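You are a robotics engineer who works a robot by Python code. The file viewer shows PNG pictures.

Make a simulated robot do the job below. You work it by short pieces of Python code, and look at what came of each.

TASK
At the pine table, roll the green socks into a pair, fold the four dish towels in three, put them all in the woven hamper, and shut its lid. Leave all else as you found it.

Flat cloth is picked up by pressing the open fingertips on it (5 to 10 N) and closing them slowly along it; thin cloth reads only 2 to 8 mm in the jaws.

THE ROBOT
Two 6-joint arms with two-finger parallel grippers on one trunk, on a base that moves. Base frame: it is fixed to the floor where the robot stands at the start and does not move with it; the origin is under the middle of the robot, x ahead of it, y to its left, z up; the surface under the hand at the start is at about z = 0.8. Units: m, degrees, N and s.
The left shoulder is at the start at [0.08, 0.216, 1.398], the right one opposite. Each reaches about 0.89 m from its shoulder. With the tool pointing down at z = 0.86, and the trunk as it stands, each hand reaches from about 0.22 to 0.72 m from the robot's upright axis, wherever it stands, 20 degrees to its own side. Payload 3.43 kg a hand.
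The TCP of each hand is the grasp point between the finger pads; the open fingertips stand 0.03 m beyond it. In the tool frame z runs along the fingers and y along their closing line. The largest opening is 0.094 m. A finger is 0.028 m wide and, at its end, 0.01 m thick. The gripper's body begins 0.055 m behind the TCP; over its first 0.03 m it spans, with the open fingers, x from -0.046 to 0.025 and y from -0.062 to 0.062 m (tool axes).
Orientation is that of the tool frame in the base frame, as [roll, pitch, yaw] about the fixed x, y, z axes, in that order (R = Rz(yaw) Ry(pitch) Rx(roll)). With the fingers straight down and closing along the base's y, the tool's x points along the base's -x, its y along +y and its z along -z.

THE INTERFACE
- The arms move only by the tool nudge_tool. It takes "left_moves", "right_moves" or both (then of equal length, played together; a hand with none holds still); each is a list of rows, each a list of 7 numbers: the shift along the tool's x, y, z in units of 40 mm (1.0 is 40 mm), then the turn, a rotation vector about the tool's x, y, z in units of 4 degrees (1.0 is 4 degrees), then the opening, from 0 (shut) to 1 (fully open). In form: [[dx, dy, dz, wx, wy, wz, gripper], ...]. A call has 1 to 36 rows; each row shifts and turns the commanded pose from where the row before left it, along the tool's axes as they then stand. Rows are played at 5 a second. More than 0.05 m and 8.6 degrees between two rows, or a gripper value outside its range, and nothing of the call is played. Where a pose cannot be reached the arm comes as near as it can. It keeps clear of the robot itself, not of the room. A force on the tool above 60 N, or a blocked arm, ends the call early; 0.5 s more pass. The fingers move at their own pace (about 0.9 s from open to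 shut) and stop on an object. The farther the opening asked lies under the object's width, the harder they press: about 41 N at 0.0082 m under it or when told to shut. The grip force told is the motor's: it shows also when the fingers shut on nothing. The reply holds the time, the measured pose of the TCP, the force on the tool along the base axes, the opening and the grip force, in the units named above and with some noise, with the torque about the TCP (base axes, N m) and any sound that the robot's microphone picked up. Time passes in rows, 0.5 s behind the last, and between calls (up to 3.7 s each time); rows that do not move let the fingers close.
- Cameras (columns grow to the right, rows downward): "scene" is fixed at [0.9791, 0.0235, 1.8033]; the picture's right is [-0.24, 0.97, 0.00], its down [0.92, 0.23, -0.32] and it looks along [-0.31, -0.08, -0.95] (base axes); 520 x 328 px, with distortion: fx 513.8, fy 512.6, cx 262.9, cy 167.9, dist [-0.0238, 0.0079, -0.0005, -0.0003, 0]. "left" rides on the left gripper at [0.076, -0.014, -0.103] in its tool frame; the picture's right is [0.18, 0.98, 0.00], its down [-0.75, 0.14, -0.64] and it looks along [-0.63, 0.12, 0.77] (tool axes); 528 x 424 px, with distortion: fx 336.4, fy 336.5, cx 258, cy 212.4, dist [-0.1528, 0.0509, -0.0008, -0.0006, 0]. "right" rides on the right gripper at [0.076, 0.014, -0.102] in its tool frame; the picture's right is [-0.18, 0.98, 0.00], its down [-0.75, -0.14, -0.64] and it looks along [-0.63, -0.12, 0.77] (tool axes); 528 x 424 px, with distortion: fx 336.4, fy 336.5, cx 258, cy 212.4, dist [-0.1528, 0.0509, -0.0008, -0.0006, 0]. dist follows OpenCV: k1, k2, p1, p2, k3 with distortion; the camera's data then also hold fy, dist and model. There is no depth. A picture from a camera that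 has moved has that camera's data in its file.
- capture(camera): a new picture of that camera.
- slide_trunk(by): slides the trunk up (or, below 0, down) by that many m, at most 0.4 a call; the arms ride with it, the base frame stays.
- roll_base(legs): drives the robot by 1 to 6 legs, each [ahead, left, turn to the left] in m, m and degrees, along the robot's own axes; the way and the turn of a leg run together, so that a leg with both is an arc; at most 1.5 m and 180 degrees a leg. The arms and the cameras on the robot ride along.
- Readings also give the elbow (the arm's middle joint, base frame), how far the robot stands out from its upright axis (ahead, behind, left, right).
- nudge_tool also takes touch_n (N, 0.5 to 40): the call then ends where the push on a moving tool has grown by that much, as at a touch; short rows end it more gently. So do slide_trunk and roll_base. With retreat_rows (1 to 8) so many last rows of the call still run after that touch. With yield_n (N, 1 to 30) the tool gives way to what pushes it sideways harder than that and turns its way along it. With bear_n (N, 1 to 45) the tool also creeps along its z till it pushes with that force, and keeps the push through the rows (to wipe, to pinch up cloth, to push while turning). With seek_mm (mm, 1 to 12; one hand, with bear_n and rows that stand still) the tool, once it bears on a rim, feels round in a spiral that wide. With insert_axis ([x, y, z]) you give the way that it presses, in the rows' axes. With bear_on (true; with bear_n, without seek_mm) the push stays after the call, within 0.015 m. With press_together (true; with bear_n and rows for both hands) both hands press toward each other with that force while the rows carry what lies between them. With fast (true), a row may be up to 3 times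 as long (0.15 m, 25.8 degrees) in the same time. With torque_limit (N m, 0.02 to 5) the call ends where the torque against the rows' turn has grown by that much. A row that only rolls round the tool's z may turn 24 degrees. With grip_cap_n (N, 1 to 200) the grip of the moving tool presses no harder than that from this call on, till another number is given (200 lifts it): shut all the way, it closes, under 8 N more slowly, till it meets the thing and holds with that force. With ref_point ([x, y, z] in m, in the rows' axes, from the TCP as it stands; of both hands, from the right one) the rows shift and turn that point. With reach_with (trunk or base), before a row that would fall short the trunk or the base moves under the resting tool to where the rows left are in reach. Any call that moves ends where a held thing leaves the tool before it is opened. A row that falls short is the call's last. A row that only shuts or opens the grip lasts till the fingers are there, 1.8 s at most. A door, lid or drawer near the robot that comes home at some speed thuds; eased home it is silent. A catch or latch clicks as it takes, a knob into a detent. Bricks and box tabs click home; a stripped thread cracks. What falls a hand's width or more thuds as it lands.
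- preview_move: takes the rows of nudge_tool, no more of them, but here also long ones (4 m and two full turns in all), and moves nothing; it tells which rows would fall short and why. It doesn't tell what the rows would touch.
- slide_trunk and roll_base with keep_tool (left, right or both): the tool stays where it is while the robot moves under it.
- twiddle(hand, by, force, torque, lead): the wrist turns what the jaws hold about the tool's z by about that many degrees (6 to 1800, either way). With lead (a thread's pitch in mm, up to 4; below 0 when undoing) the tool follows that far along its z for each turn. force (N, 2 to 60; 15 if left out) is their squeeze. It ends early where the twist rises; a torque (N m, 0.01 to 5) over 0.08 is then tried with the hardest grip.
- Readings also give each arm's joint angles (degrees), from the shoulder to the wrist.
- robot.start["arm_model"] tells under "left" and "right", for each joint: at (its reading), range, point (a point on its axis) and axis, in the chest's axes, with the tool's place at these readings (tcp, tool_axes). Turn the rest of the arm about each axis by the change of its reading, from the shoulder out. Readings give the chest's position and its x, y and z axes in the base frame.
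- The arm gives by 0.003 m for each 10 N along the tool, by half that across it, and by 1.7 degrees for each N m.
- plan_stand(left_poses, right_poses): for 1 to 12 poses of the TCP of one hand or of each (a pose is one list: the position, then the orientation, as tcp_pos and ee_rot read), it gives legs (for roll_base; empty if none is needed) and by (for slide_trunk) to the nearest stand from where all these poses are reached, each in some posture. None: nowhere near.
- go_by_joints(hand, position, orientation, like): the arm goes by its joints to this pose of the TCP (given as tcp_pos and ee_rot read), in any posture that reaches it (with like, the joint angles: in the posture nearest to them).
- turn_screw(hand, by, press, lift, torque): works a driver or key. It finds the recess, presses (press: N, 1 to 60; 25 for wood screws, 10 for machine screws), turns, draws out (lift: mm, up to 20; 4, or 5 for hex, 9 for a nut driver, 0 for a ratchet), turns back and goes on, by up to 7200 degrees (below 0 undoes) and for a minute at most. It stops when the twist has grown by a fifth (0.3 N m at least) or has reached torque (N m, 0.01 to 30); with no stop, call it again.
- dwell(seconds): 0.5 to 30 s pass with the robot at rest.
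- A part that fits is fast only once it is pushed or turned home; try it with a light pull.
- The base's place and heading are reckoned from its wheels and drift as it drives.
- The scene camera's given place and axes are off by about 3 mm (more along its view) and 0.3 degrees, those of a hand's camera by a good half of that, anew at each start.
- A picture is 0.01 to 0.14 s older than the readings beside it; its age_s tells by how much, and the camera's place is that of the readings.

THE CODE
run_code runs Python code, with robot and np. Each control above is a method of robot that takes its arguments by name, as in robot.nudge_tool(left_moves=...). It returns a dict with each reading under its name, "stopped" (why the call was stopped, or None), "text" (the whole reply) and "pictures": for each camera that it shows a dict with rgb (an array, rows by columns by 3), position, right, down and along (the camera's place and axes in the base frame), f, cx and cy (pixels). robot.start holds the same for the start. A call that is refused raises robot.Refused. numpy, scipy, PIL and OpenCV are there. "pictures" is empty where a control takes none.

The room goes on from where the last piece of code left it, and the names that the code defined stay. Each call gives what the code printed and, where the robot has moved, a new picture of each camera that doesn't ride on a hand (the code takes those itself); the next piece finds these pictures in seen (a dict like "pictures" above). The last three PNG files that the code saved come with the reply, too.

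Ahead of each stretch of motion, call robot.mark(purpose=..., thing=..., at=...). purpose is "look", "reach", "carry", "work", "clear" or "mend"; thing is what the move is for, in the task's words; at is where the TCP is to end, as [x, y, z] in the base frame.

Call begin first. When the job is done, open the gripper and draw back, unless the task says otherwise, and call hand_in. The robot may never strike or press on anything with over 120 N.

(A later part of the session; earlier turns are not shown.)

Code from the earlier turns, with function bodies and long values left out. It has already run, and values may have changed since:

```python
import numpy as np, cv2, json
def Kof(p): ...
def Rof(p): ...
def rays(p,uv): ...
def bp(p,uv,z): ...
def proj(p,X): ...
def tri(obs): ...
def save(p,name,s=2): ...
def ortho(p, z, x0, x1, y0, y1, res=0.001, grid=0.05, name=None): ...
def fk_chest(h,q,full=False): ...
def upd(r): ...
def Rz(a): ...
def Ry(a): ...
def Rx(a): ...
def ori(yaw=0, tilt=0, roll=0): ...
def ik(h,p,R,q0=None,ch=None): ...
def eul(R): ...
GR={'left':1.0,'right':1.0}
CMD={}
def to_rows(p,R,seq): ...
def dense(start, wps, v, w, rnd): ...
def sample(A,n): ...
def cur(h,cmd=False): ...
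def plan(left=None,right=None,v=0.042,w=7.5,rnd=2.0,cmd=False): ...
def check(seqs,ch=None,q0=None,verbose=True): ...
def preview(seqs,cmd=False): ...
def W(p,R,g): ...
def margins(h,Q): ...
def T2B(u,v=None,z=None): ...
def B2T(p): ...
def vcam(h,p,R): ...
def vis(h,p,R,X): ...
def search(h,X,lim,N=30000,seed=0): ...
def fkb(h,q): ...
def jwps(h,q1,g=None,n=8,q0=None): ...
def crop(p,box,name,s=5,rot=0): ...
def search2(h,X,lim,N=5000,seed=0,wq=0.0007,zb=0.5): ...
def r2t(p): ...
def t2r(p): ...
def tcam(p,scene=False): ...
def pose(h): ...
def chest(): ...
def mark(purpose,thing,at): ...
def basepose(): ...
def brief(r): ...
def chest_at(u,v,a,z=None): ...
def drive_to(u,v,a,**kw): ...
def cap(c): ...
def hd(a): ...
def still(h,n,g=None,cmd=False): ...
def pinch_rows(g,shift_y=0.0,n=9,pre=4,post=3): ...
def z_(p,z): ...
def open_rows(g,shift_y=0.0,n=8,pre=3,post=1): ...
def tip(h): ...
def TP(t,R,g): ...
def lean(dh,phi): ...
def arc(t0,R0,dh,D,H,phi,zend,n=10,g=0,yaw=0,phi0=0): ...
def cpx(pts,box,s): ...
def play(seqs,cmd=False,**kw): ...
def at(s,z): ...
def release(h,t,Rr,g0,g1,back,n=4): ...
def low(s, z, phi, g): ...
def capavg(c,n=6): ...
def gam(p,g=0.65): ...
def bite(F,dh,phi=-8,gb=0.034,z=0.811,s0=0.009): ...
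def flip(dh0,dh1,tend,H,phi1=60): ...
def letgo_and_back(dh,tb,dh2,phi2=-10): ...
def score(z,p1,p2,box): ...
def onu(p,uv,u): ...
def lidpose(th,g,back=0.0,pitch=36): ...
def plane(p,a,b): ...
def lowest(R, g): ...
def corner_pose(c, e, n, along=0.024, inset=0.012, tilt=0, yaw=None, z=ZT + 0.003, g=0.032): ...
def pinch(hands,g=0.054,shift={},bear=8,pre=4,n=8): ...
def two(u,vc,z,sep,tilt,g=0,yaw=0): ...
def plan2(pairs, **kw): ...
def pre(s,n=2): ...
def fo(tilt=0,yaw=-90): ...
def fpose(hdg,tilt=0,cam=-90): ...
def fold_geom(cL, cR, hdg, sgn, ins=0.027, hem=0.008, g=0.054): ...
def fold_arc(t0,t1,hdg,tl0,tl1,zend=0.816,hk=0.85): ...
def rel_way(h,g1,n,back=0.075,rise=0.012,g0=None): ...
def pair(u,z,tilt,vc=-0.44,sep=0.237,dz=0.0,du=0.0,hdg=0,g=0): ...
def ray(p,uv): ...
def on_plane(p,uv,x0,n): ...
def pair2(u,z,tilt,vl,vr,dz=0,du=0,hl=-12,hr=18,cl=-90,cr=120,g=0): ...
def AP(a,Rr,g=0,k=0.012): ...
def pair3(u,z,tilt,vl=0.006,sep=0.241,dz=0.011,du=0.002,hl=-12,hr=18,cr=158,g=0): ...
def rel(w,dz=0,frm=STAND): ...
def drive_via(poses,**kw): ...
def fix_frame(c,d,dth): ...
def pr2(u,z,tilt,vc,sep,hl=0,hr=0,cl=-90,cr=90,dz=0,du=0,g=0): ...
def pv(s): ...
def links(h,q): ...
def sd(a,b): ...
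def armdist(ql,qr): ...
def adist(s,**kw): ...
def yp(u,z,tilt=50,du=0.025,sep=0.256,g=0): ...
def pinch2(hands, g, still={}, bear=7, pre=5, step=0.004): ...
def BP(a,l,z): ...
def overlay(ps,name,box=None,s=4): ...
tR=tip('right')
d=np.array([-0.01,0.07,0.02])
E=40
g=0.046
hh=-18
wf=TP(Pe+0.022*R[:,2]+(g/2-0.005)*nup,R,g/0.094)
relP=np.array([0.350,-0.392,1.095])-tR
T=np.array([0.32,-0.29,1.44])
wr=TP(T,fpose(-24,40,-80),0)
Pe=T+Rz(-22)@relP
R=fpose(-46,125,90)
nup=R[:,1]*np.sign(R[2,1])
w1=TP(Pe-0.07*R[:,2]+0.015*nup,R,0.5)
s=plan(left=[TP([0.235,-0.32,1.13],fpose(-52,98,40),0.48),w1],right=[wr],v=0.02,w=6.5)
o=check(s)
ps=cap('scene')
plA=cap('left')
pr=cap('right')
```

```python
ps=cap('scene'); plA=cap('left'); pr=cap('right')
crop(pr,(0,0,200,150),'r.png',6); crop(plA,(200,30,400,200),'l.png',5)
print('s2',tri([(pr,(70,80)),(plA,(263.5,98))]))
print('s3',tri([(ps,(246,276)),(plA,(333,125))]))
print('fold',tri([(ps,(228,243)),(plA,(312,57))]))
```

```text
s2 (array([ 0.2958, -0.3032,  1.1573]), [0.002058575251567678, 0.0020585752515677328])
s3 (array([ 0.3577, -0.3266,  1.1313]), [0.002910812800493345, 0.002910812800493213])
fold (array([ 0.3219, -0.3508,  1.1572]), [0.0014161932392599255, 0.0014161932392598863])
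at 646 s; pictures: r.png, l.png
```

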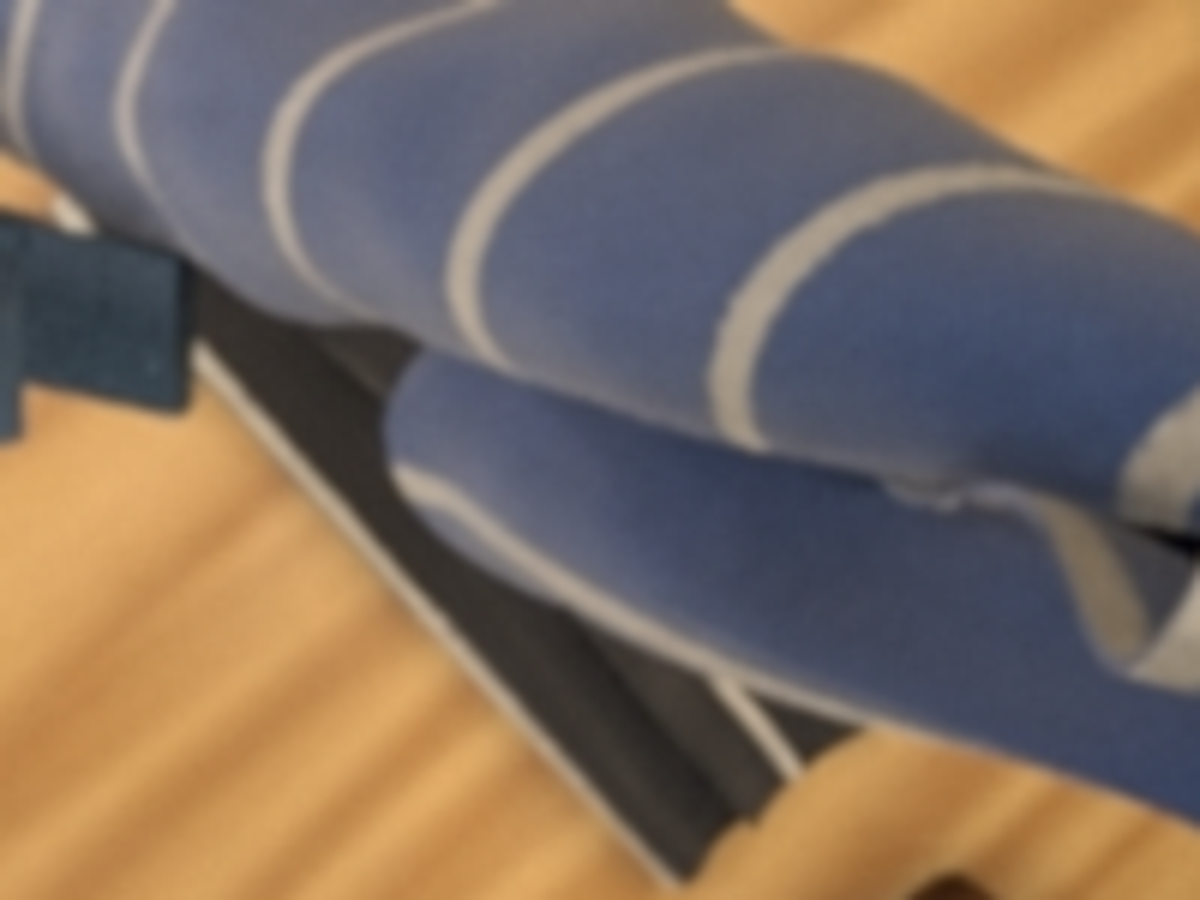

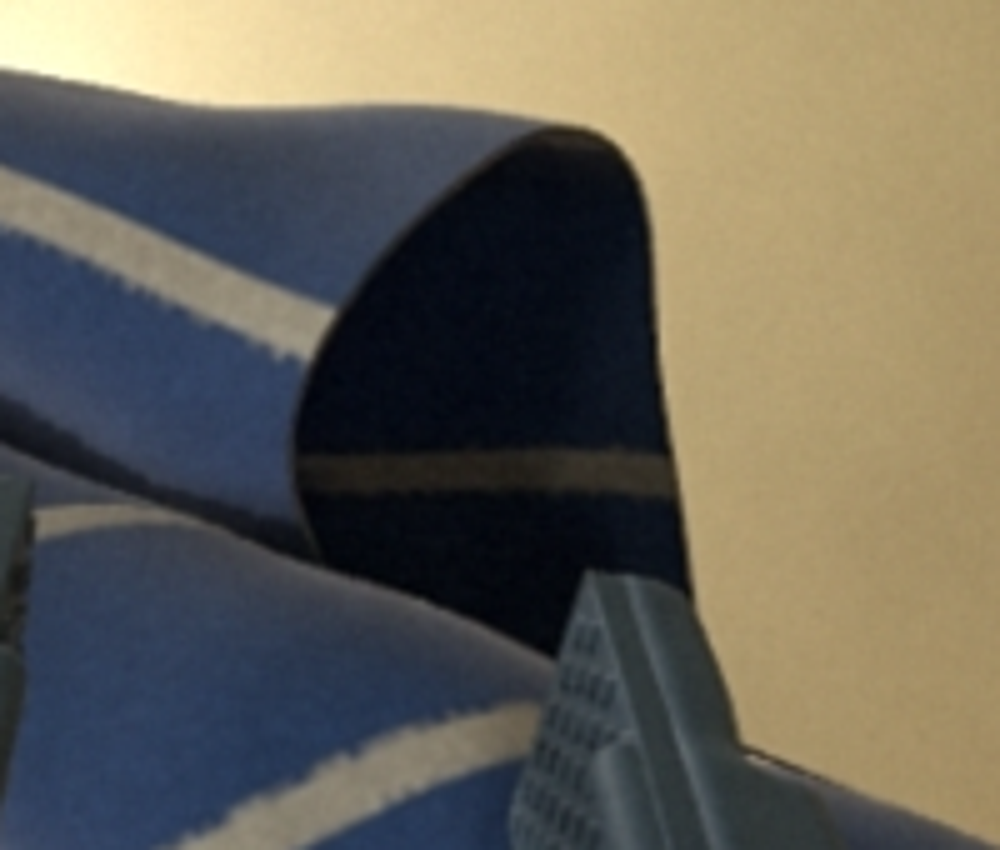

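```python
cl=np.array([(335,320),(315,360),(300,400),(295,440),(298,480),(308,520),(322,562)])/5+[200,30]
cr_=np.array([(440,530),(405,490),(390,455),(385,420),(392,385),(405,362),(422,345)])/6
def dens(c,n=60):
    t=np.linspace(0,len(c)-1,n); return np.c_[np.interp(t,range(len(c)),c[:,0]),np.interp(t,range(len(c)),c[:,1])]
for a in cl:
    b=min(((tri([(plA,a),(pr,q)])) for q in dens(cr_)),key=lambda x:abs(x[1][0]-0.002))
    print(a,np.round(b[0],4),round(b[1][0],4),'| z=1.158:',np.round(bp(plA,a,1.158),3))
print(tri([(plA,(213,220)),(pr,(19,0))]), tri([(plA,(275,182)),(pr,(46,30))]))
```

```text
[267.  94.] [ 0.2935 -0.301   1.1535] 0.0019 | z=1.158: [[ 0.3   -0.306  1.158]]
[263. 102.] [ 0.2961 -0.2968  1.1544] 0.0019 | z=1.158: [[ 0.301 -0.301  1.158]]
[260. 110.] [ 0.3004 -0.2933  1.1555] 0.002 | z=1.158: [[ 0.303 -0.296  1.158]]
[259. 118.] [ 0.3063 -0.2908  1.1565] 0.002 | z=1.158: [[ 0.307 -0.293  1.158]]
[259.6 126. ] [ 0.3031 -0.2895  1.1533] 0.002 | z=1.158: [[ 0.314 -0.291  1.158]]
[261.6 134. ] [ 0.3098 -0.2878  1.1528] 0.002 | z=1.158: [[ 0.322 -0.289  1.158]]
[264.4 142.4] [ 0.3119 -0.2865  1.15  ] 0.004 | z=1.158: [[ 0.332 -0.288  1.158]]
(array([ 0.3084, -0.2276,  1.1479]), [0.00014889651799357257, 0.0001488965179936801]) (array([ 0.3111, -0.2631,  1.1289]), [0.0014069687800306535, 0.001406968780030786])
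at 646 s; pictures: none, as the robot has not moved
```

```python
Pe=np.array([0.303,-0.2925,1.156]); g=0.046; R=fpose(-44,130,90); nup=R[:,1]*np.sign(R[2,1])
w1=TP(Pe-0.012*R[:,2]+(g/2-0.009)*nup,R,g/0.094); w2=TP(Pe+0.006*R[:,2]+(g/2-0.008)*nup,R,g/0.094); w3=TP(Pe+0.026*R[:,2]+(g/2-0.003)*nup,R,g/0.094)
s=plan(left=[w1,w2,w3],v=0.012,w=4,rnd=1); check(s); print(min(adist(s)))
mark('reach','blue dish towel: second corner',w3[0])
r=play(s)
ps=cap('scene'); pl=cap('left'); pr=cap('right')
save(pl,'l.png',2); crop(pr,(0,0,200,150),'r.png',5)
```

```text
left 8 rows; worst err 0.0000 at 2 qmin [ -2.  10.   0.  56. 150. -66. -60.] qmax [  3.  16.   0.  59. 156. -62. -55.] end [ -2.  16.   0.  59. 156. -62. -59.]
0.298
t 647.6 stopped: None
  left [ 0.2917 -0.2816  1.1689] z [ 0.55 -0.53  0.64] y [ 0.46 -0.45 -0.76] F [ 1.3 -2.6 -4.4] gap 0.047 gf 0.2 q [-2, 16, 0, 59, 156, -62, -59]
  right [ 0.3023 -0.2819  1.4624] z [ 0.59 -0.26 -0.76] y [ 0.76 -0.15  0.63] F [ 1.2  1.  -3.1] gap 0.002 gf 41.1 q [-39, 67, 0, 74, -31, -110, 110]
  base [ -0.362  -0.241 -14.2  ] chest z 1.4983
  | stops so far: 1
at 648 s; pictures: scene, l.png, r.png
```

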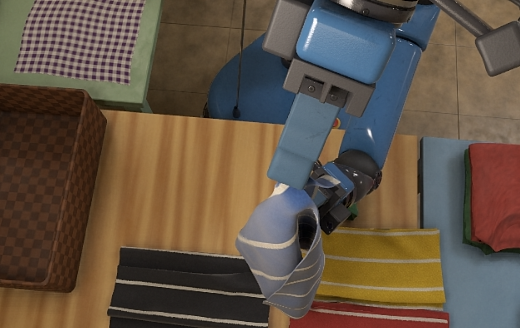

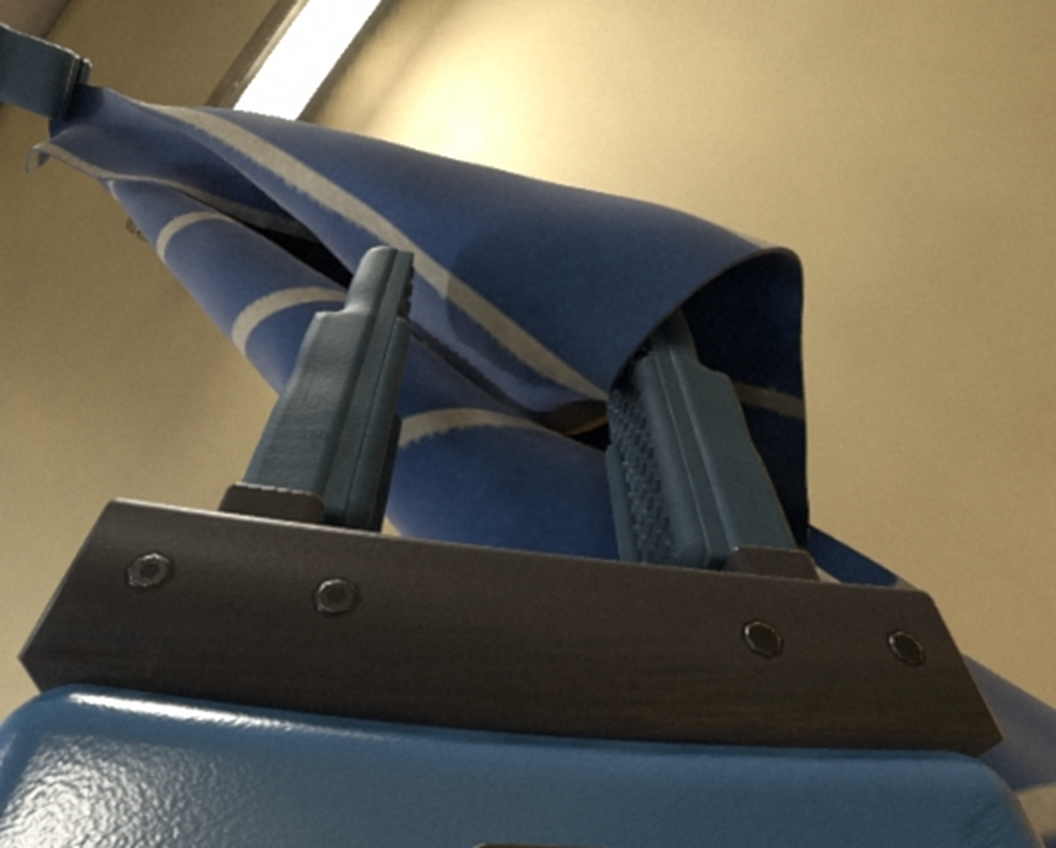

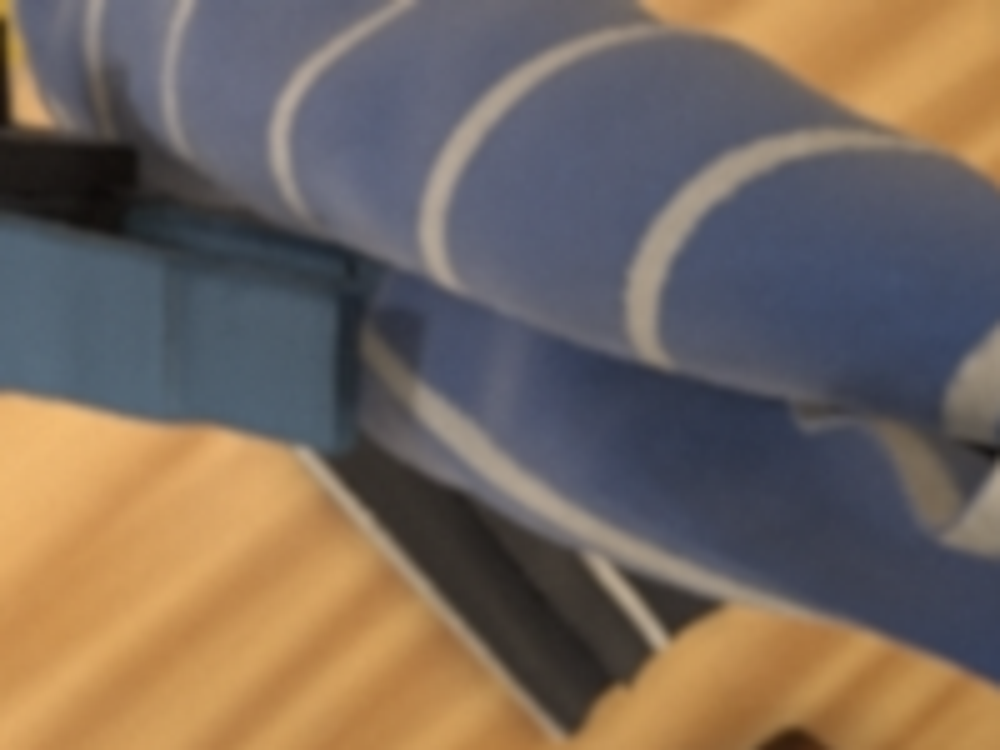

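```python
rows=[[0,0.001/0.04,0.001/0.04,0,0,0,x] for x in (0.38,0.27,0.16,0.06)]+[[0,0,0,0,0,0,0]]*3
r=upd(robot.nudge_tool(left_moves=rows)); GR['left']=0; CMD.clear(); brief(r)
ps=cap('scene'); pl=cap('left'); pr=cap('right')
save(pl,'l.png',2); crop(pr,(0,0,200,150),'r.png',5)
```

```text
t 650.3 stopped: None
  left [ 0.2957 -0.2858  1.1681] z [ 0.55 -0.53  0.64] y [ 0.46 -0.45 -0.77] F [ 3.2 -3.6 -2.7] gap 0.0026 gf 41.0 q [-2, 17, 0, 57, 156, -62, -60]
  right [ 0.3024 -0.282   1.4624] z [ 0.59 -0.26 -0.76] y [ 0.76 -0.15  0.63] F [ 1.1  1.2 -3.3] gap 0.002 gf 40.9 q [-39, 67, 0, 74, -31, -110, 110]
  base [ -0.362  -0.241 -14.2  ] chest z 1.4983
  | stops so far: 1
at 651 s; pictures: scene, l.png, r.png
```

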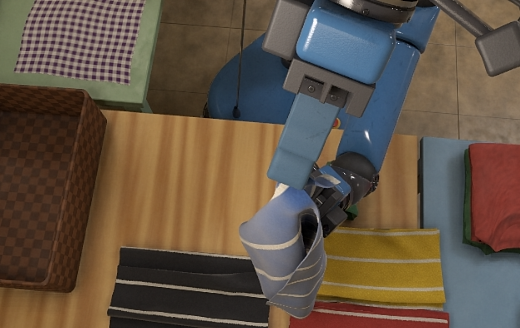

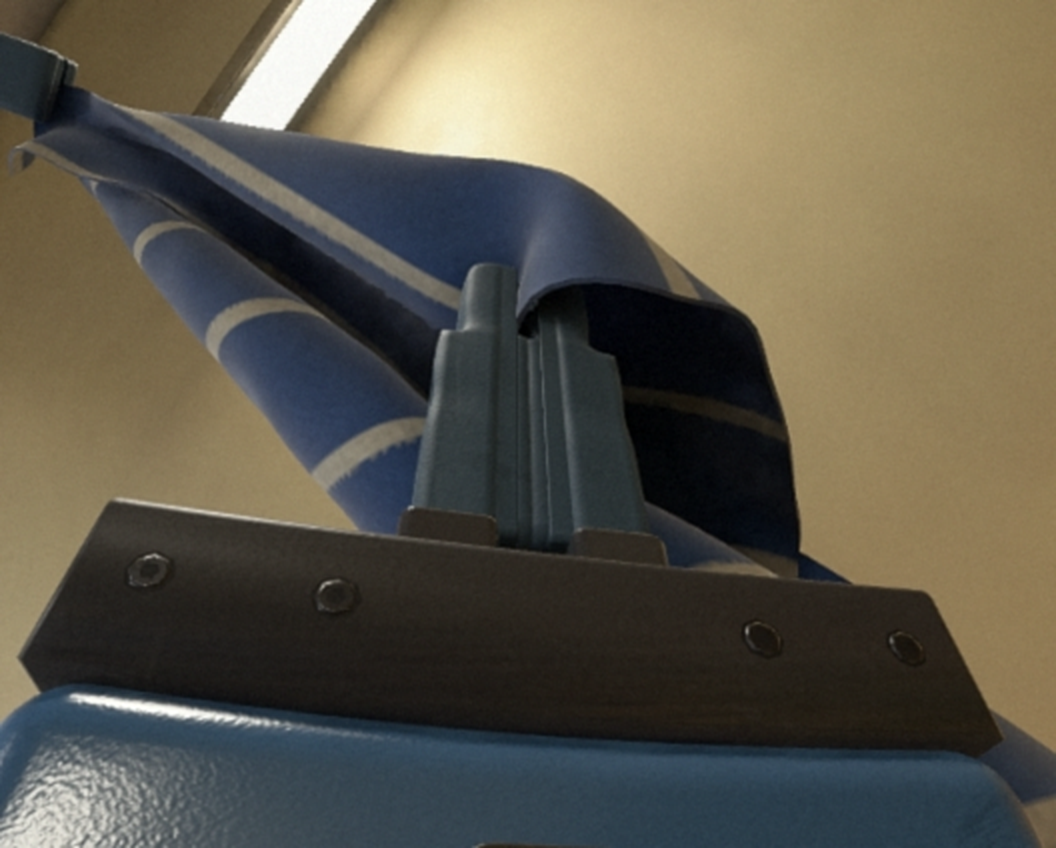

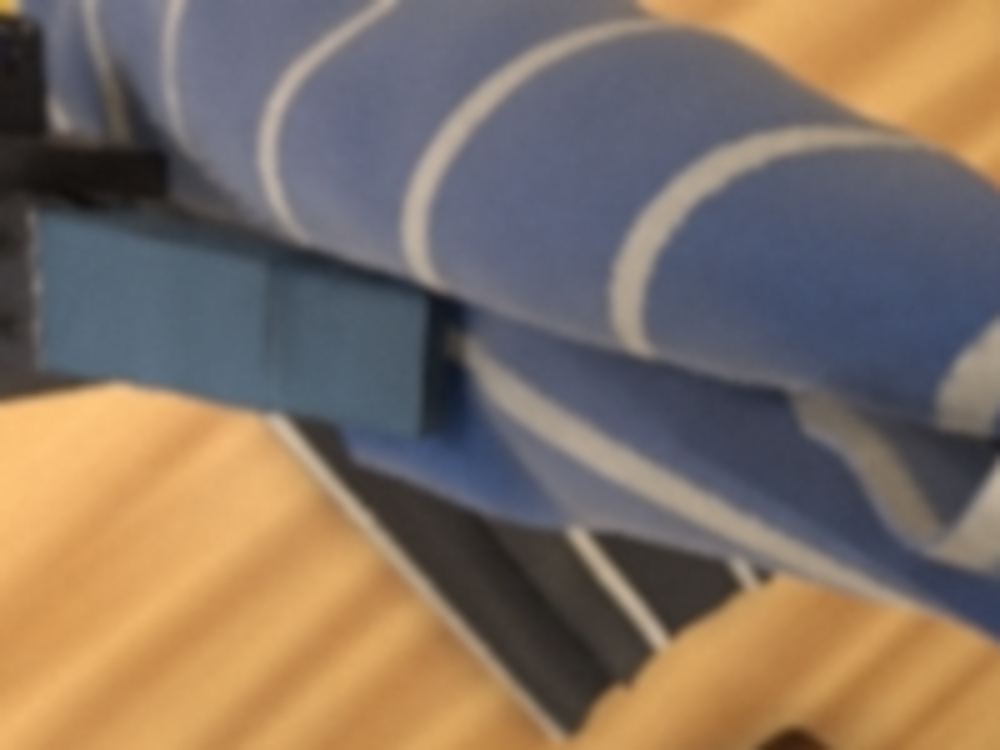

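```python
ws=[(TP([0.275,-0.275,1.235],fpose(-55,112,55),0),TP([0.34,-0.345,1.425],fpose(-8,46,-80),0)),
    (TP([0.275,-0.235,1.34],fpose(-55,88,-10),0),TP([0.335,-0.43,1.35],fpose(15,58,-75),0)),
    (TP([0.30,-0.29,1.43],fpose(-28,72,-85),0),TP([0.30,-0.425,1.255],fpose(30,78,-65),0))]
s=plan2(ws,v=0.02,w=7,rnd=2); o=check(s); print(adist(s)); print(pv(s))
print([round(float(np.linalg.norm((a[0]+0.02*a[1][:,2])-(b[0]+0.025*b[1][:,2]))),3) for a,b in zip(s['left'],s['right'])])
print(np.linalg.norm(pose('left')[0]+0.02*pose('left')[1][:,2]-pose('right')[0]-0.025*pose('right')[1][:,2]))
```

```text
left 28 rows; worst err 0.0000 at 16 qmin [ -7.   5.   0.  59.   6. -90. -87.] qmax [ 16.  32.   0. 130. 155. -49. -43.] end [ -7.  32.   0. 129.   6. -90. -87.]
right 28 rows; worst err 0.0000 at 27 qmin [ -39.   19.    0.   75.  -31. -109.   26.] qmax [ -5.  67.   0. 106.  47. -57. 109.] end [ -5.  19.   0. 102.  47. -57.  26.]
[0.299, 0.31, 0.325, 0.324, 0.314, 0.305, 0.294, 0.283, 0.274, 0.267, 0.263, 0.262, 0.264, 0.269, 0.276, 0.28, 0.277, 0.269, 0.264, 0.259, 0.257, 0.257, 0.258, 0.261, 0.265, 0.271, 0.277, 0.278]
every row is in reach
[0.259, 0.25, 0.24, 0.232, 0.226, 0.22, 0.212, 0.202, 0.194, 0.189, 0.187, 0.187, 0.19, 0.195, 0.203, 0.209, 0.207, 0.201, 0.196, 0.194, 0.193, 0.194, 0.197, 0.202, 0.209, 0.217, 0.224, 0.227]
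0.26265482268415125
at 651 s; pictures: scene
```

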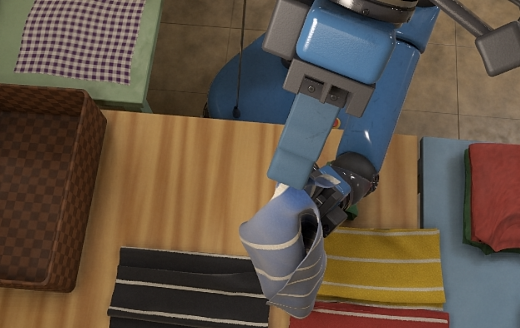

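```python
mark('work','blue dish towel: take its first corner flat',ws[-1][1][0])
r=play(s)
ps=cap('scene'); pl=cap('left'); pr=cap('right')
save(ps,'s.png',2); save(pl,'l.png',2); save(pr,'r.png',2)
```

```text
t 657.1 stopped: None
  left [ 0.2755 -0.2764  1.439 ] z [ 0.84 -0.45 -0.31] y [ 0.31 -0.07  0.95] F [ 0.5 -3.2 -2.4] gap 0.0026 gf 41.3 q [-7, 32, 0, 129, 6, -90, -87]
  right [ 0.2749 -0.4399  1.2615] z [ 0.85  0.49 -0.2 ] y [-0.05  0.46  0.89] F [ 1.9 -0.3  0.1] gap 0.002 gf 41.0 q [-5, 19, 0, 102, 47, -57, 25]
  base [ -0.362  -0.241 -14.2  ] chest z 1.4983
  | stops so far: 1
at 659 s; pictures: scene, s.png, l.png, r.png
```

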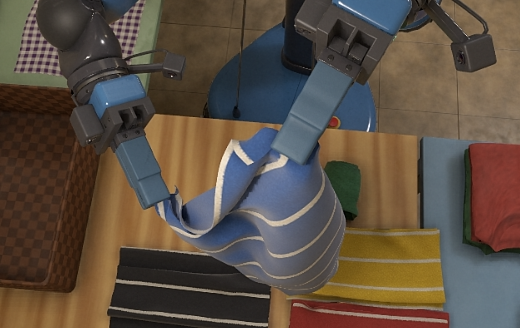

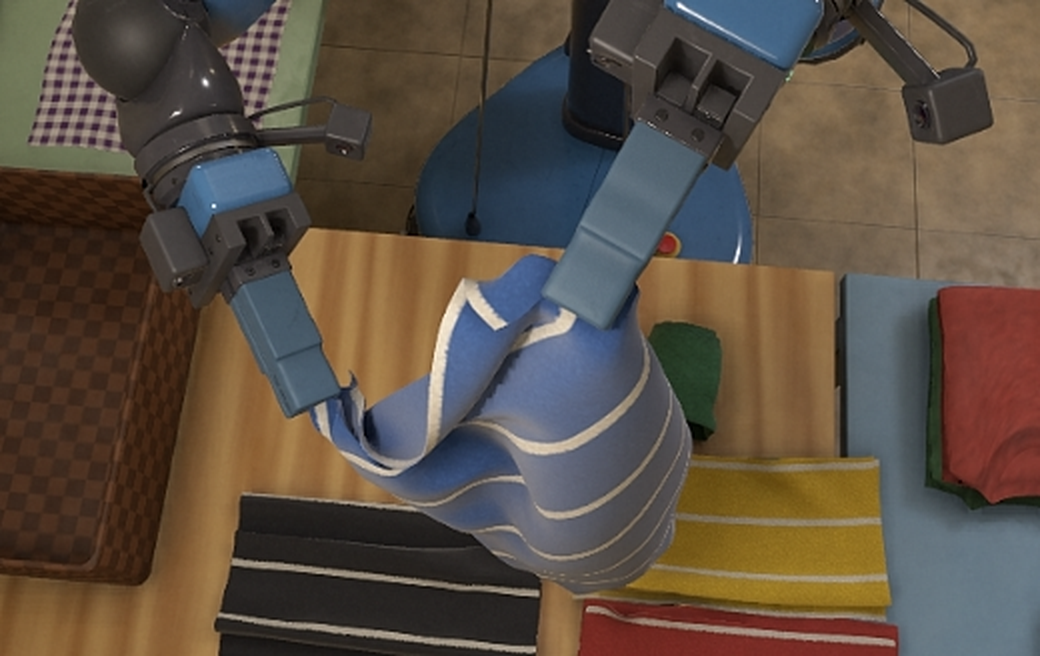

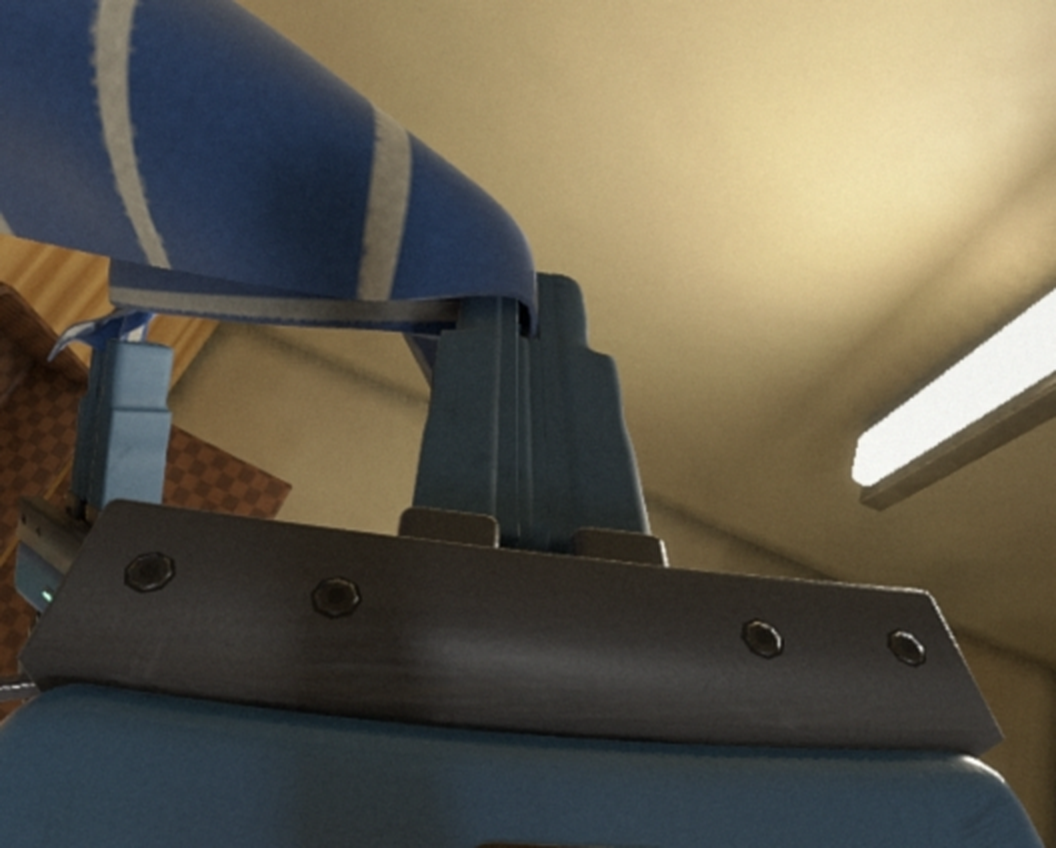

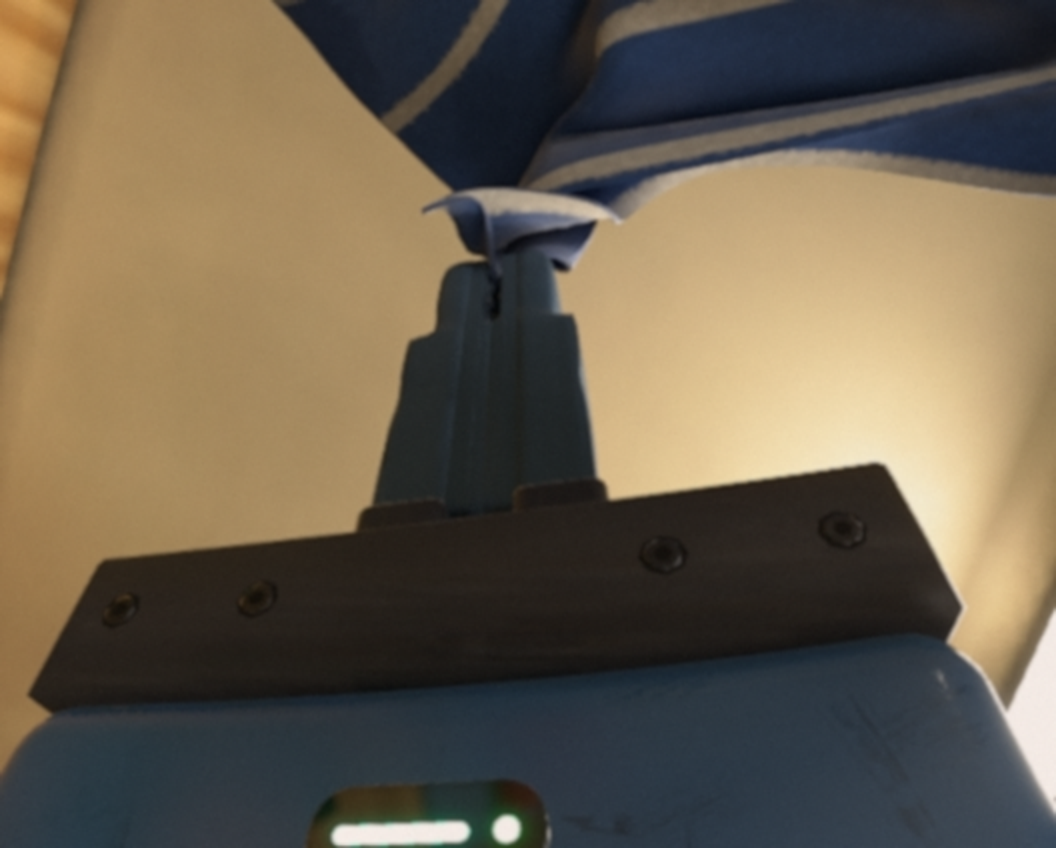

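```python
R0=fpose(30,82,-45)
a=list(sample(dense(cur('right'),[TP([0.275,-0.375,1.205],R0,0)],0.016,6,1),6))
t=np.array([0.275,-0.375,1.205])
a+=[TP(t,R0,0.2),TP(t,R0,0.4),TP(t,R0,0.45)]
w3=TP([0.185,-0.435,1.135],ori(30,82),0.5)
a+=list(sample(dense(a[-1],[TP(t-0.04*R0[:,2],R0,0.5),w3],0.018,7,1.2),10))
s={'right':a}; check(s); print(min(adist(s)))
mark('clear','blue dish towel: first corner',w3[0])
r=play(s)
r=upd(robot.dwell(seconds=2.0))
ps=cap('scene'); pr=cap('right'); pl=cap('left')
save(ps,'s.png',2); save(pl,'l.png',2); save(pr,'r.png',2)
```

```text
right 19 rows; worst err 0.0000 at 4 qmin [-11.  -4.   0. 102.  47. -56. -65.] qmax [ -0.  18.   0. 109.  67. -44.  23.] end [ -0.  -4.   0. 106.  67. -48. -65.]
0.28
t 664.3 stopped: None
  left [ 0.2749 -0.2767  1.4395] z [ 0.84 -0.45 -0.31] y [ 0.31 -0.07  0.95] F [ 0.5 -3.1 -2.5] gap 0.0026 gf 40.8 q [-7, 32, 0, 129, 6, -90, -87]
  right [ 0.1589 -0.4499  1.1385] z [ 0.86  0.49 -0.14] y [-0.5   0.87 -0.  ] F [2.6 0.3 0.3] gap 0.0449 gf 0.1 q [0, -4, 0, 106, 66, -48, -65]
  base [ -0.362  -0.241 -14.2  ] chest z 1.4983
  | stops so far: 1
at 666 s; pictures: scene, s.png, l.png, r.png
```

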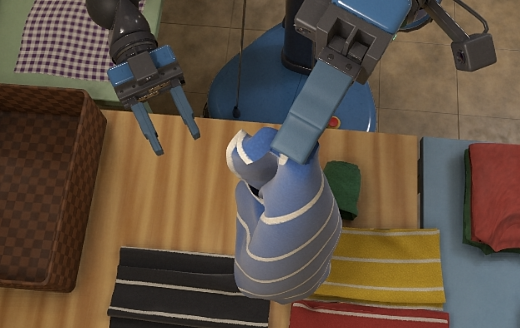

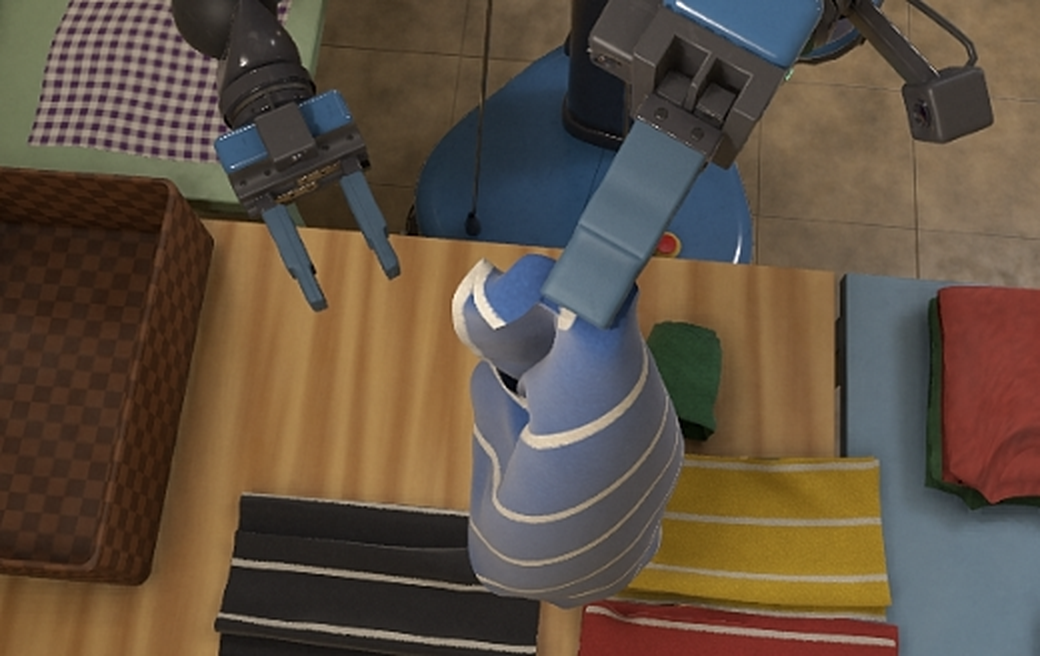

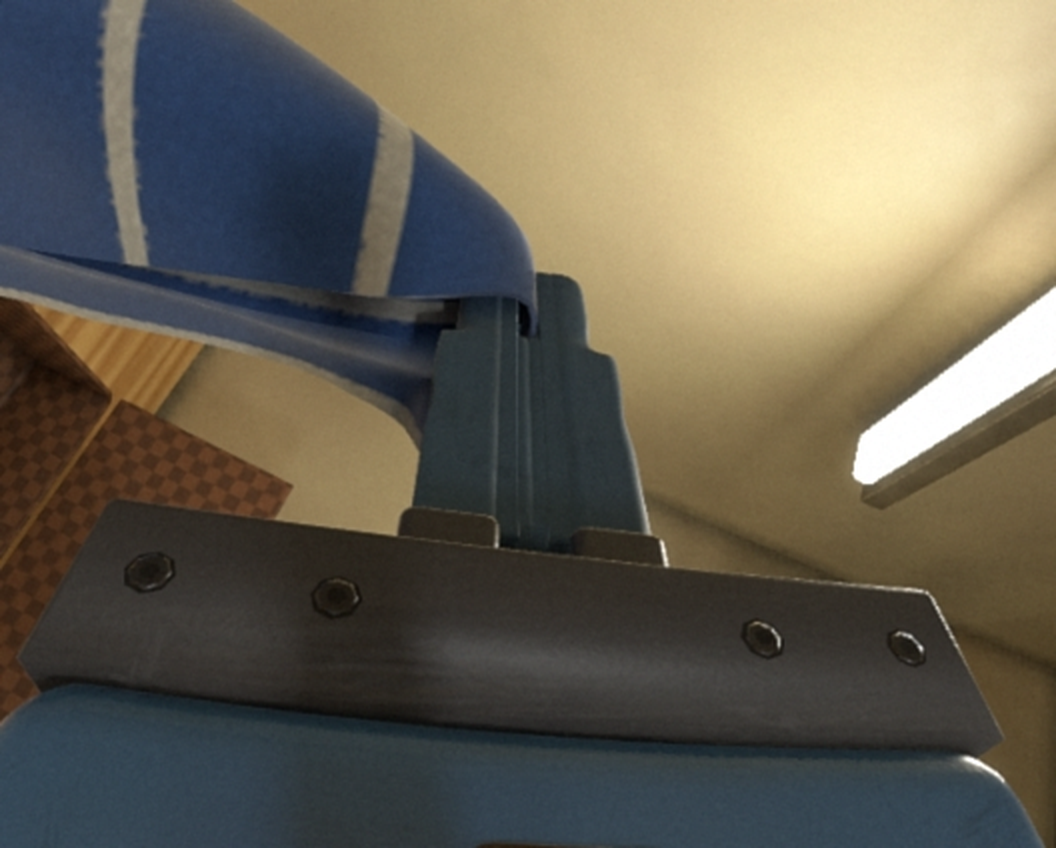

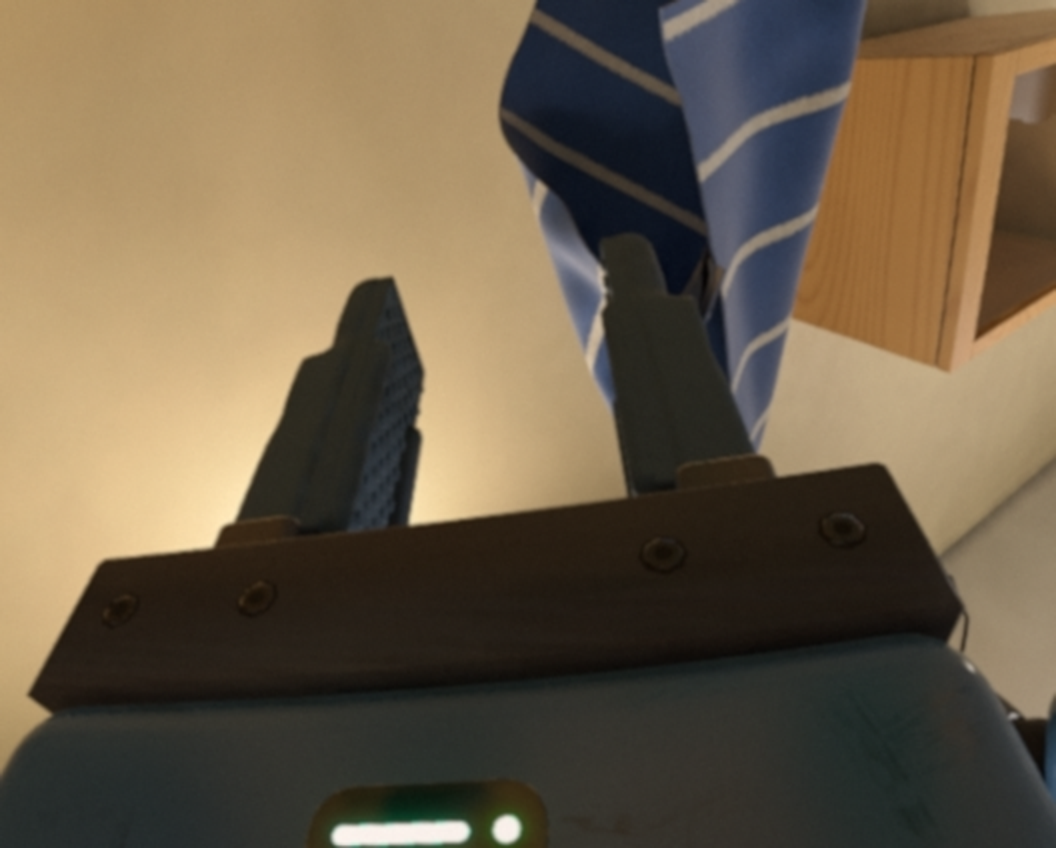

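```python
ps=cap('scene'); pr=cap('right'); pl=cap('left')
crop(ps,(210,110,360,310),'s.png',5); crop(pr,(230,0,440,240),'r.png',4)
print(tri([(ps,(236,270)),(pr,(250,55))]))
for z in (1.02,1.06,1.10): print(z,bp(pr,[(330,4)],z).round(3))
print(tip('left'))
```

```text
(array([ 0.3517, -0.3432,  1.1093]), [0.004607813841677052, 0.00460781384167717])
1.02 [[-22.92 -19.27   1.02]]
1.06 [[-7.021 -6.276  1.06 ]]
1.1 [[8.879 6.719 1.1  ]]
[ 0.3002 -0.29    1.4302]
at 666 s; pictures: s.png, r.png
```

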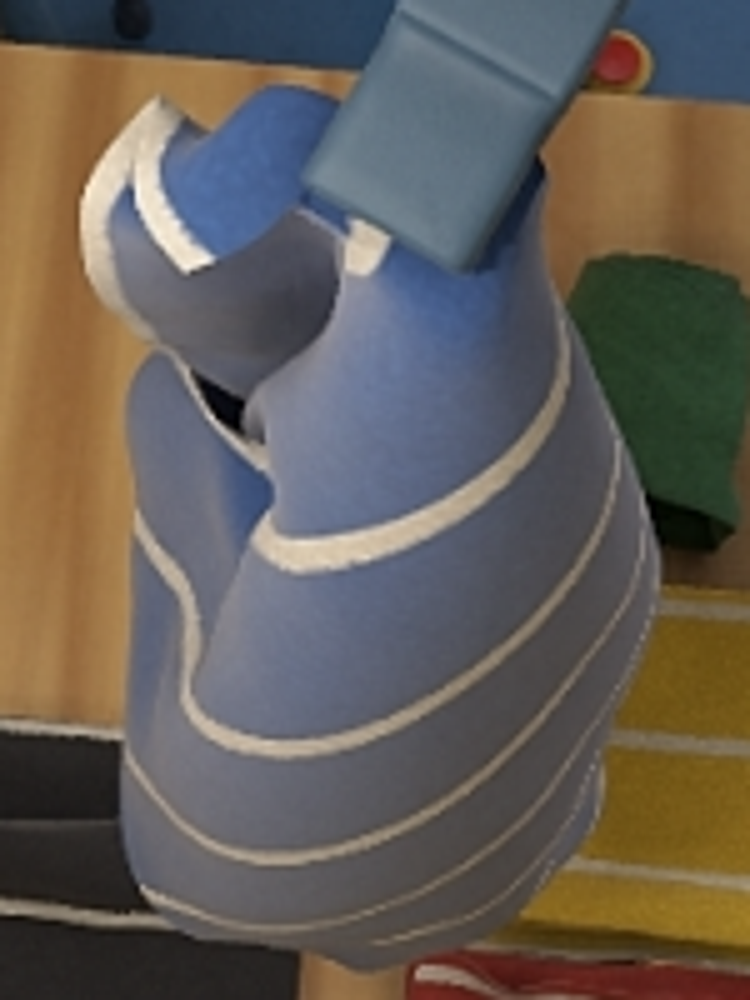

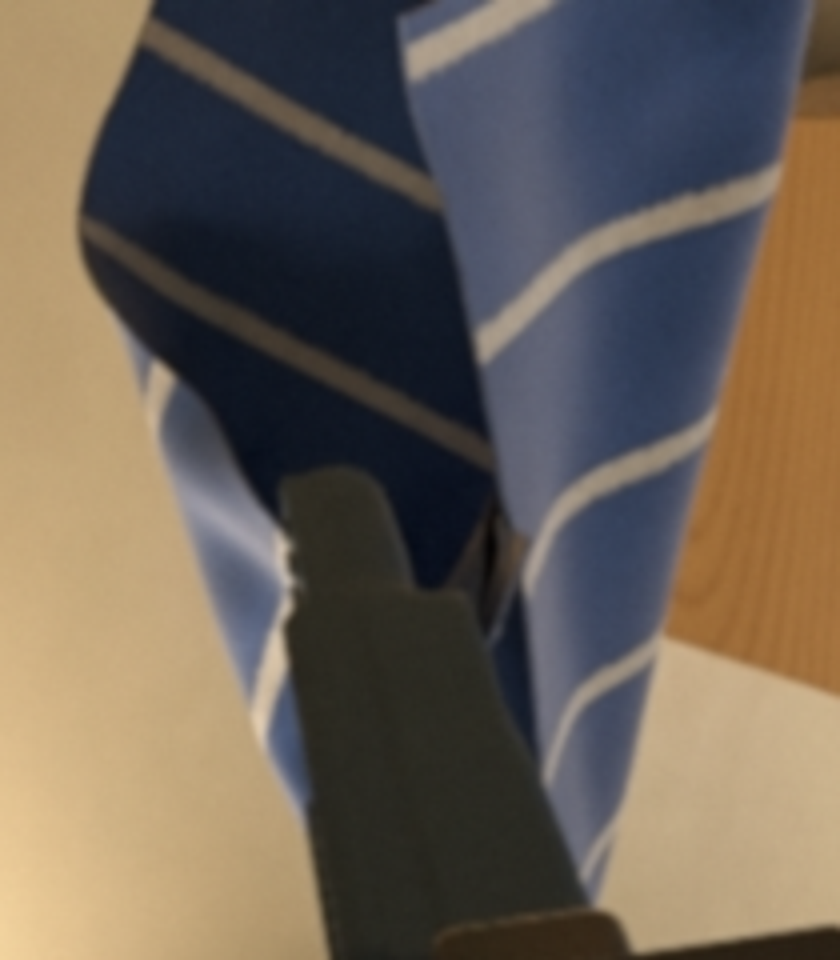

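```python
prA=pr
c0=np.array(prA['position']); E_=[(332.5,17),(350.5,88),(362,145),(367.5,193)]
for d in (0.22,0.24,0.26,0.28,0.30):
    P=[]
    for e in E_:
        a=ray(prA,e); P.append(c0+a*d/np.linalg.norm(a[:2]))
    P=np.array(P); print(d,P.round(3).tolist(),np.linalg.norm(np.diff(P,axis=0),axis=1).round(3))
for e in [(185,147),(67,131)]:
    a=ray(pl,e); print([ (np.array(pl['position'])+a*t).round(3).tolist() for t in (0.13,0.16,0.19)])
print(c0, [np.degrees(np.arctan2(*ray(prA,e)[[1,0]])).round(1) for e in [(330,4),(368,0),(432,0),(268,4)]])
```

```text
0.22 [[0.225, -0.353, 1.085], [0.22, -0.348, 1.128], [0.216, -0.344, 1.167], [0.214, -0.342, 1.204]] [0.043 0.039 0.038]
0.24 [[0.24, -0.341, 1.086], [0.235, -0.335, 1.132], [0.231, -0.33, 1.175], [0.229, -0.328, 1.215]] [0.047 0.043 0.041]
0.26 [[0.256, -0.328, 1.087], [0.25, -0.321, 1.137], [0.246, -0.317, 1.183], [0.243, -0.314, 1.227]] [0.051 0.046 0.044]
0.28 [[0.271, -0.315, 1.087], [0.265, -0.308, 1.141], [0.26, -0.303, 1.191], [0.258, -0.3, 1.238]] [0.055 0.05  0.048]
0.3 [[0.287, -0.303, 1.088], [0.28, -0.295, 1.146], [0.275, -0.289, 1.199], [0.272, -0.287, 1.25]] [0.059 0.053 0.051]
[[0.278, -0.269, 1.408], [0.292, -0.293, 1.398], [0.305, -0.318, 1.388]]
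[[0.26, -0.257, 1.373], [0.269, -0.278, 1.355], [0.279, -0.3, 1.337]]
[ 0.0549 -0.4932  1.0778] [np.float64(39.3), np.float64(44.8), np.float64(53.5), np.float64(30.1)]
at 666 s; pictures: none, as the robot has not moved
```

```python
def cr2(p): return np.array(p)/4+[230,0]
S8=cr2([(483,352),(530,300),(580,255),(650,220),(720,197),(778,180)]); S7=cr2([(530,580),(548,540),(580,500),(640,463),(712,422)]); S6=cr2([(548,775),(560,735),(585,700),(620,672),(660,645)])
for S,r0 in ((S8,0.30),(S7,0.30),(S6,0.30)):
    a=ray(prA,S[0]); P0=c0+a*r0/np.linalg.norm(a[:2]); apex=np.array([0.285,-0.28,1.435]); b=np.linalg.norm(P0-apex); prev=P0; s_=0; out=[P0.round(3).tolist()]
    for q in S[1:]:
        a=ray(prA,q); ts=np.linspace(0.2,0.45,500); X=c0+ts[:,None]*a
        ss=s_+np.linalg.norm(X-prev,axis=1); err=np.linalg.norm(X-apex,axis=1)-np.sqrt(b*b+ss*ss)*0.99-b*0.01
        idx=np.where(np.diff(np.sign(err))!=0)[0]
        i=idx[np.argmin(ss[idx])] if len(idx) else np.argmin(abs(err)); prev=X[i]; s_=ss[i]; out.append(prev.round(3).tolist())
    print(out)
```

```text
[[0.28, -0.295, 1.146], [0.302, -0.26, 1.144], [0.323, -0.222, 1.142], [0.301, -0.22, 1.132], [0.29, -0.207, 1.129], [0.281, -0.197, 1.126]]
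[[0.275, -0.289, 1.199], [0.287, -0.271, 1.198], [0.299, -0.248, 1.196], [0.304, -0.221, 1.195], [0.308, -0.187, 1.193]]
[[0.273, -0.287, 1.251], [0.284, -0.272, 1.249], [0.291, -0.255, 1.248], [0.295, -0.238, 1.247], [0.297, -0.22, 1.246]]
at 666 s; pictures: none, as the robot has not moved
```

```python
tL=tip('left'); RL=pose('left')[1]; D0=np.array([0.288,-0.304,1.078])
for d in ([0,0,0.10],[-0.03,-0.03,0.10],[-0.03,-0.05,0.13],[0,-0.05,0.14],[-0.05,-0.08,0.12]):
  for E in (32,42):
    d=np.array(d); wl=TP(tL+d,RL,0); ql,el=ik('left',wl[0],wl[1]); R=ori(57,90+E); o=[]
    for a in (-0.07,0.034):
        w=TP(D0+d+a*R[:,2],R,0.4); qr,er=ik('right',w[0],w[1],np.array([0,10,0,70,120,-70,-100.])); o.append((round(er,3),qr.round().astype(int).tolist()))
    print(d,E,round(el,3),ql.round().astype(int).tolist(),o)
```

```text
[0.  0.  0.1] 32 0.0 [-7, 49, 0, 126, 6, -103, -86] [(np.float64(0.002), [-8, 40, 0, 12, 131, -91, -135]), (np.float64(0.0), [-17, 46, 0, 12, 136, -82, -136])]
[0.  0.  0.1] 42 0.0 [-7, 49, 0, 126, 6, -103, -86] [(np.float64(0.031), [-11, 38, 0, 12, 139, -92, -138]), (np.float64(0.02), [-19, 44, 0, 12, 143, -85, -138])]
[-0.03 -0.03  0.1 ] 32 0.0 [-14, 49, 0, 129, 0, -106, -85] [(np.float64(0.0), [-4, 27, 0, 37, 129, -87, -124]), (np.float64(0.0), [-14, 30, 0, 42, 132, -74, -123])]
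[-0.03 -0.03  0.1 ] 42 0.0 [-14, 49, 0, 129, 0, -106, -85] [(np.float64(0.018), [-8, 36, 0, 12, 137, -98, -137]), (np.float64(0.003), [-16, 43, 0, 12, 142, -92, -137])]
[-0.03 -0.05  0.13] 32 0.0 [-16, 54, 0, 125, -3, -107, -85] [(np.float64(0.0), [-2, 23, 0, 49, 127, -83, -116]), (np.float64(0.0), [-11, 27, 0, 53, 129, -71, -116])]
[-0.03 -0.05  0.13] 42 0.0 [-16, 54, 0, 125, -3, -107, -85] [(np.float64(0.004), [-5, 38, 0, 12, 136, -100, -134]), (np.float64(0.0), [-13, 33, 0, 37, 140, -82, -126])]
[ 0.   -0.05  0.14] 32 0.0 [-14, 56, 0, 120, 0, -104, -85] [(np.float64(0.0), [-3, 30, 0, 40, 127, -84, -119]), (np.float64(0.0), [-12, 34, 0, 43, 130, -73, -118])]
[ 0.   -0.05  0.14] 42 0.0 [-14, 56, 0, 120, 0, -104, -85] [(np.float64(0.013), [-6, 40, 0, 12, 137, -96, -133]), (np.float64(0.001), [-13, 47, 0, 12, 141, -90, -133])]
[-0.05 -0.08  0.12] 32 0.0 [-22, 52, 0, 126, -9, -106, -85] [(np.float64(0.0), [2, 22, 0, 49, 125, -87, -115]), (np.float64(0.0), [-8, 24, 0, 56, 128, -74, -113])]
[-0.05 -0.08  0.12] 42 0.0 [-22, 52, 0, 126, -9, -106, -85] [(np.float64(0.002), [-1, 37, 0, 12, 134, -104, -133]), (np.float64(0.0), [-10, 29, 0, 42, 139, -83, -123])]
at 666 s; pictures: none, as the robot has not moved
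```

```python
d=np.array([-0.05,-0.07,0.135]); wl=TP(tL+d,RL,0); D1=D0+d; R=ori(57,126)
w1=TP(D1-0.06*R[:,2],R,0.45)
s=plan(left=[wl],right=[w1],v=0.016,w=5.5); check(s); print(min(adist(s)))
mark('reach','blue dish towel: a hem corner',w1[0])
r=play(s)
r=upd(robot.dwell(seconds=1.5))
ps=cap('scene'); prB=cap('right'); pl=cap('left')
save(ps,'s.png',2); save(prB,'r.png',2); print(proj(prB,[D1]))
```

```text
left 12 rows; worst err 0.0000 at 9 qmin [ -21.   33.    0.  126.   -7. -109.  -87.] qmax [ -8.  55.   0. 130.   6. -90. -85.] end [ -21.   55.    0.  126.   -7. -109.  -85.]
right 12 rows; worst err 0.0000 at 1 qmin [  -1.   -3.    0.   49.   69.  -86. -117.] qmax [  2.  22.   0. 105. 130. -48. -67.] end [  -1.   22.    0.   49.  130.  -86. -117.]
0.334
t 669.1 stopped: None
  left [ 0.2254 -0.3468  1.5736] z [ 0.84 -0.45 -0.31] y [ 0.31 -0.07  0.95] F [ 1.2 -3.  -3.4] gap 0.0026 gf 41.4 q [-21, 55, 0, 126, -7, -109, -85]
  right [ 0.1984 -0.4355  1.1612] z [0.44 0.68 0.59] y [-0.84  0.54  0.  ] F [ 1.3 -0.2 -1.5] gap 0.042 gf 0.3 q [-1, 22, 0, 50, 130, -86, -116]
  base [ -0.362  -0.241 -14.2  ] chest z 1.4983
  | stops so far: 1
[[258.0955 103.4854]]
at 672 s; pictures: scene, s.png, r.png
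```

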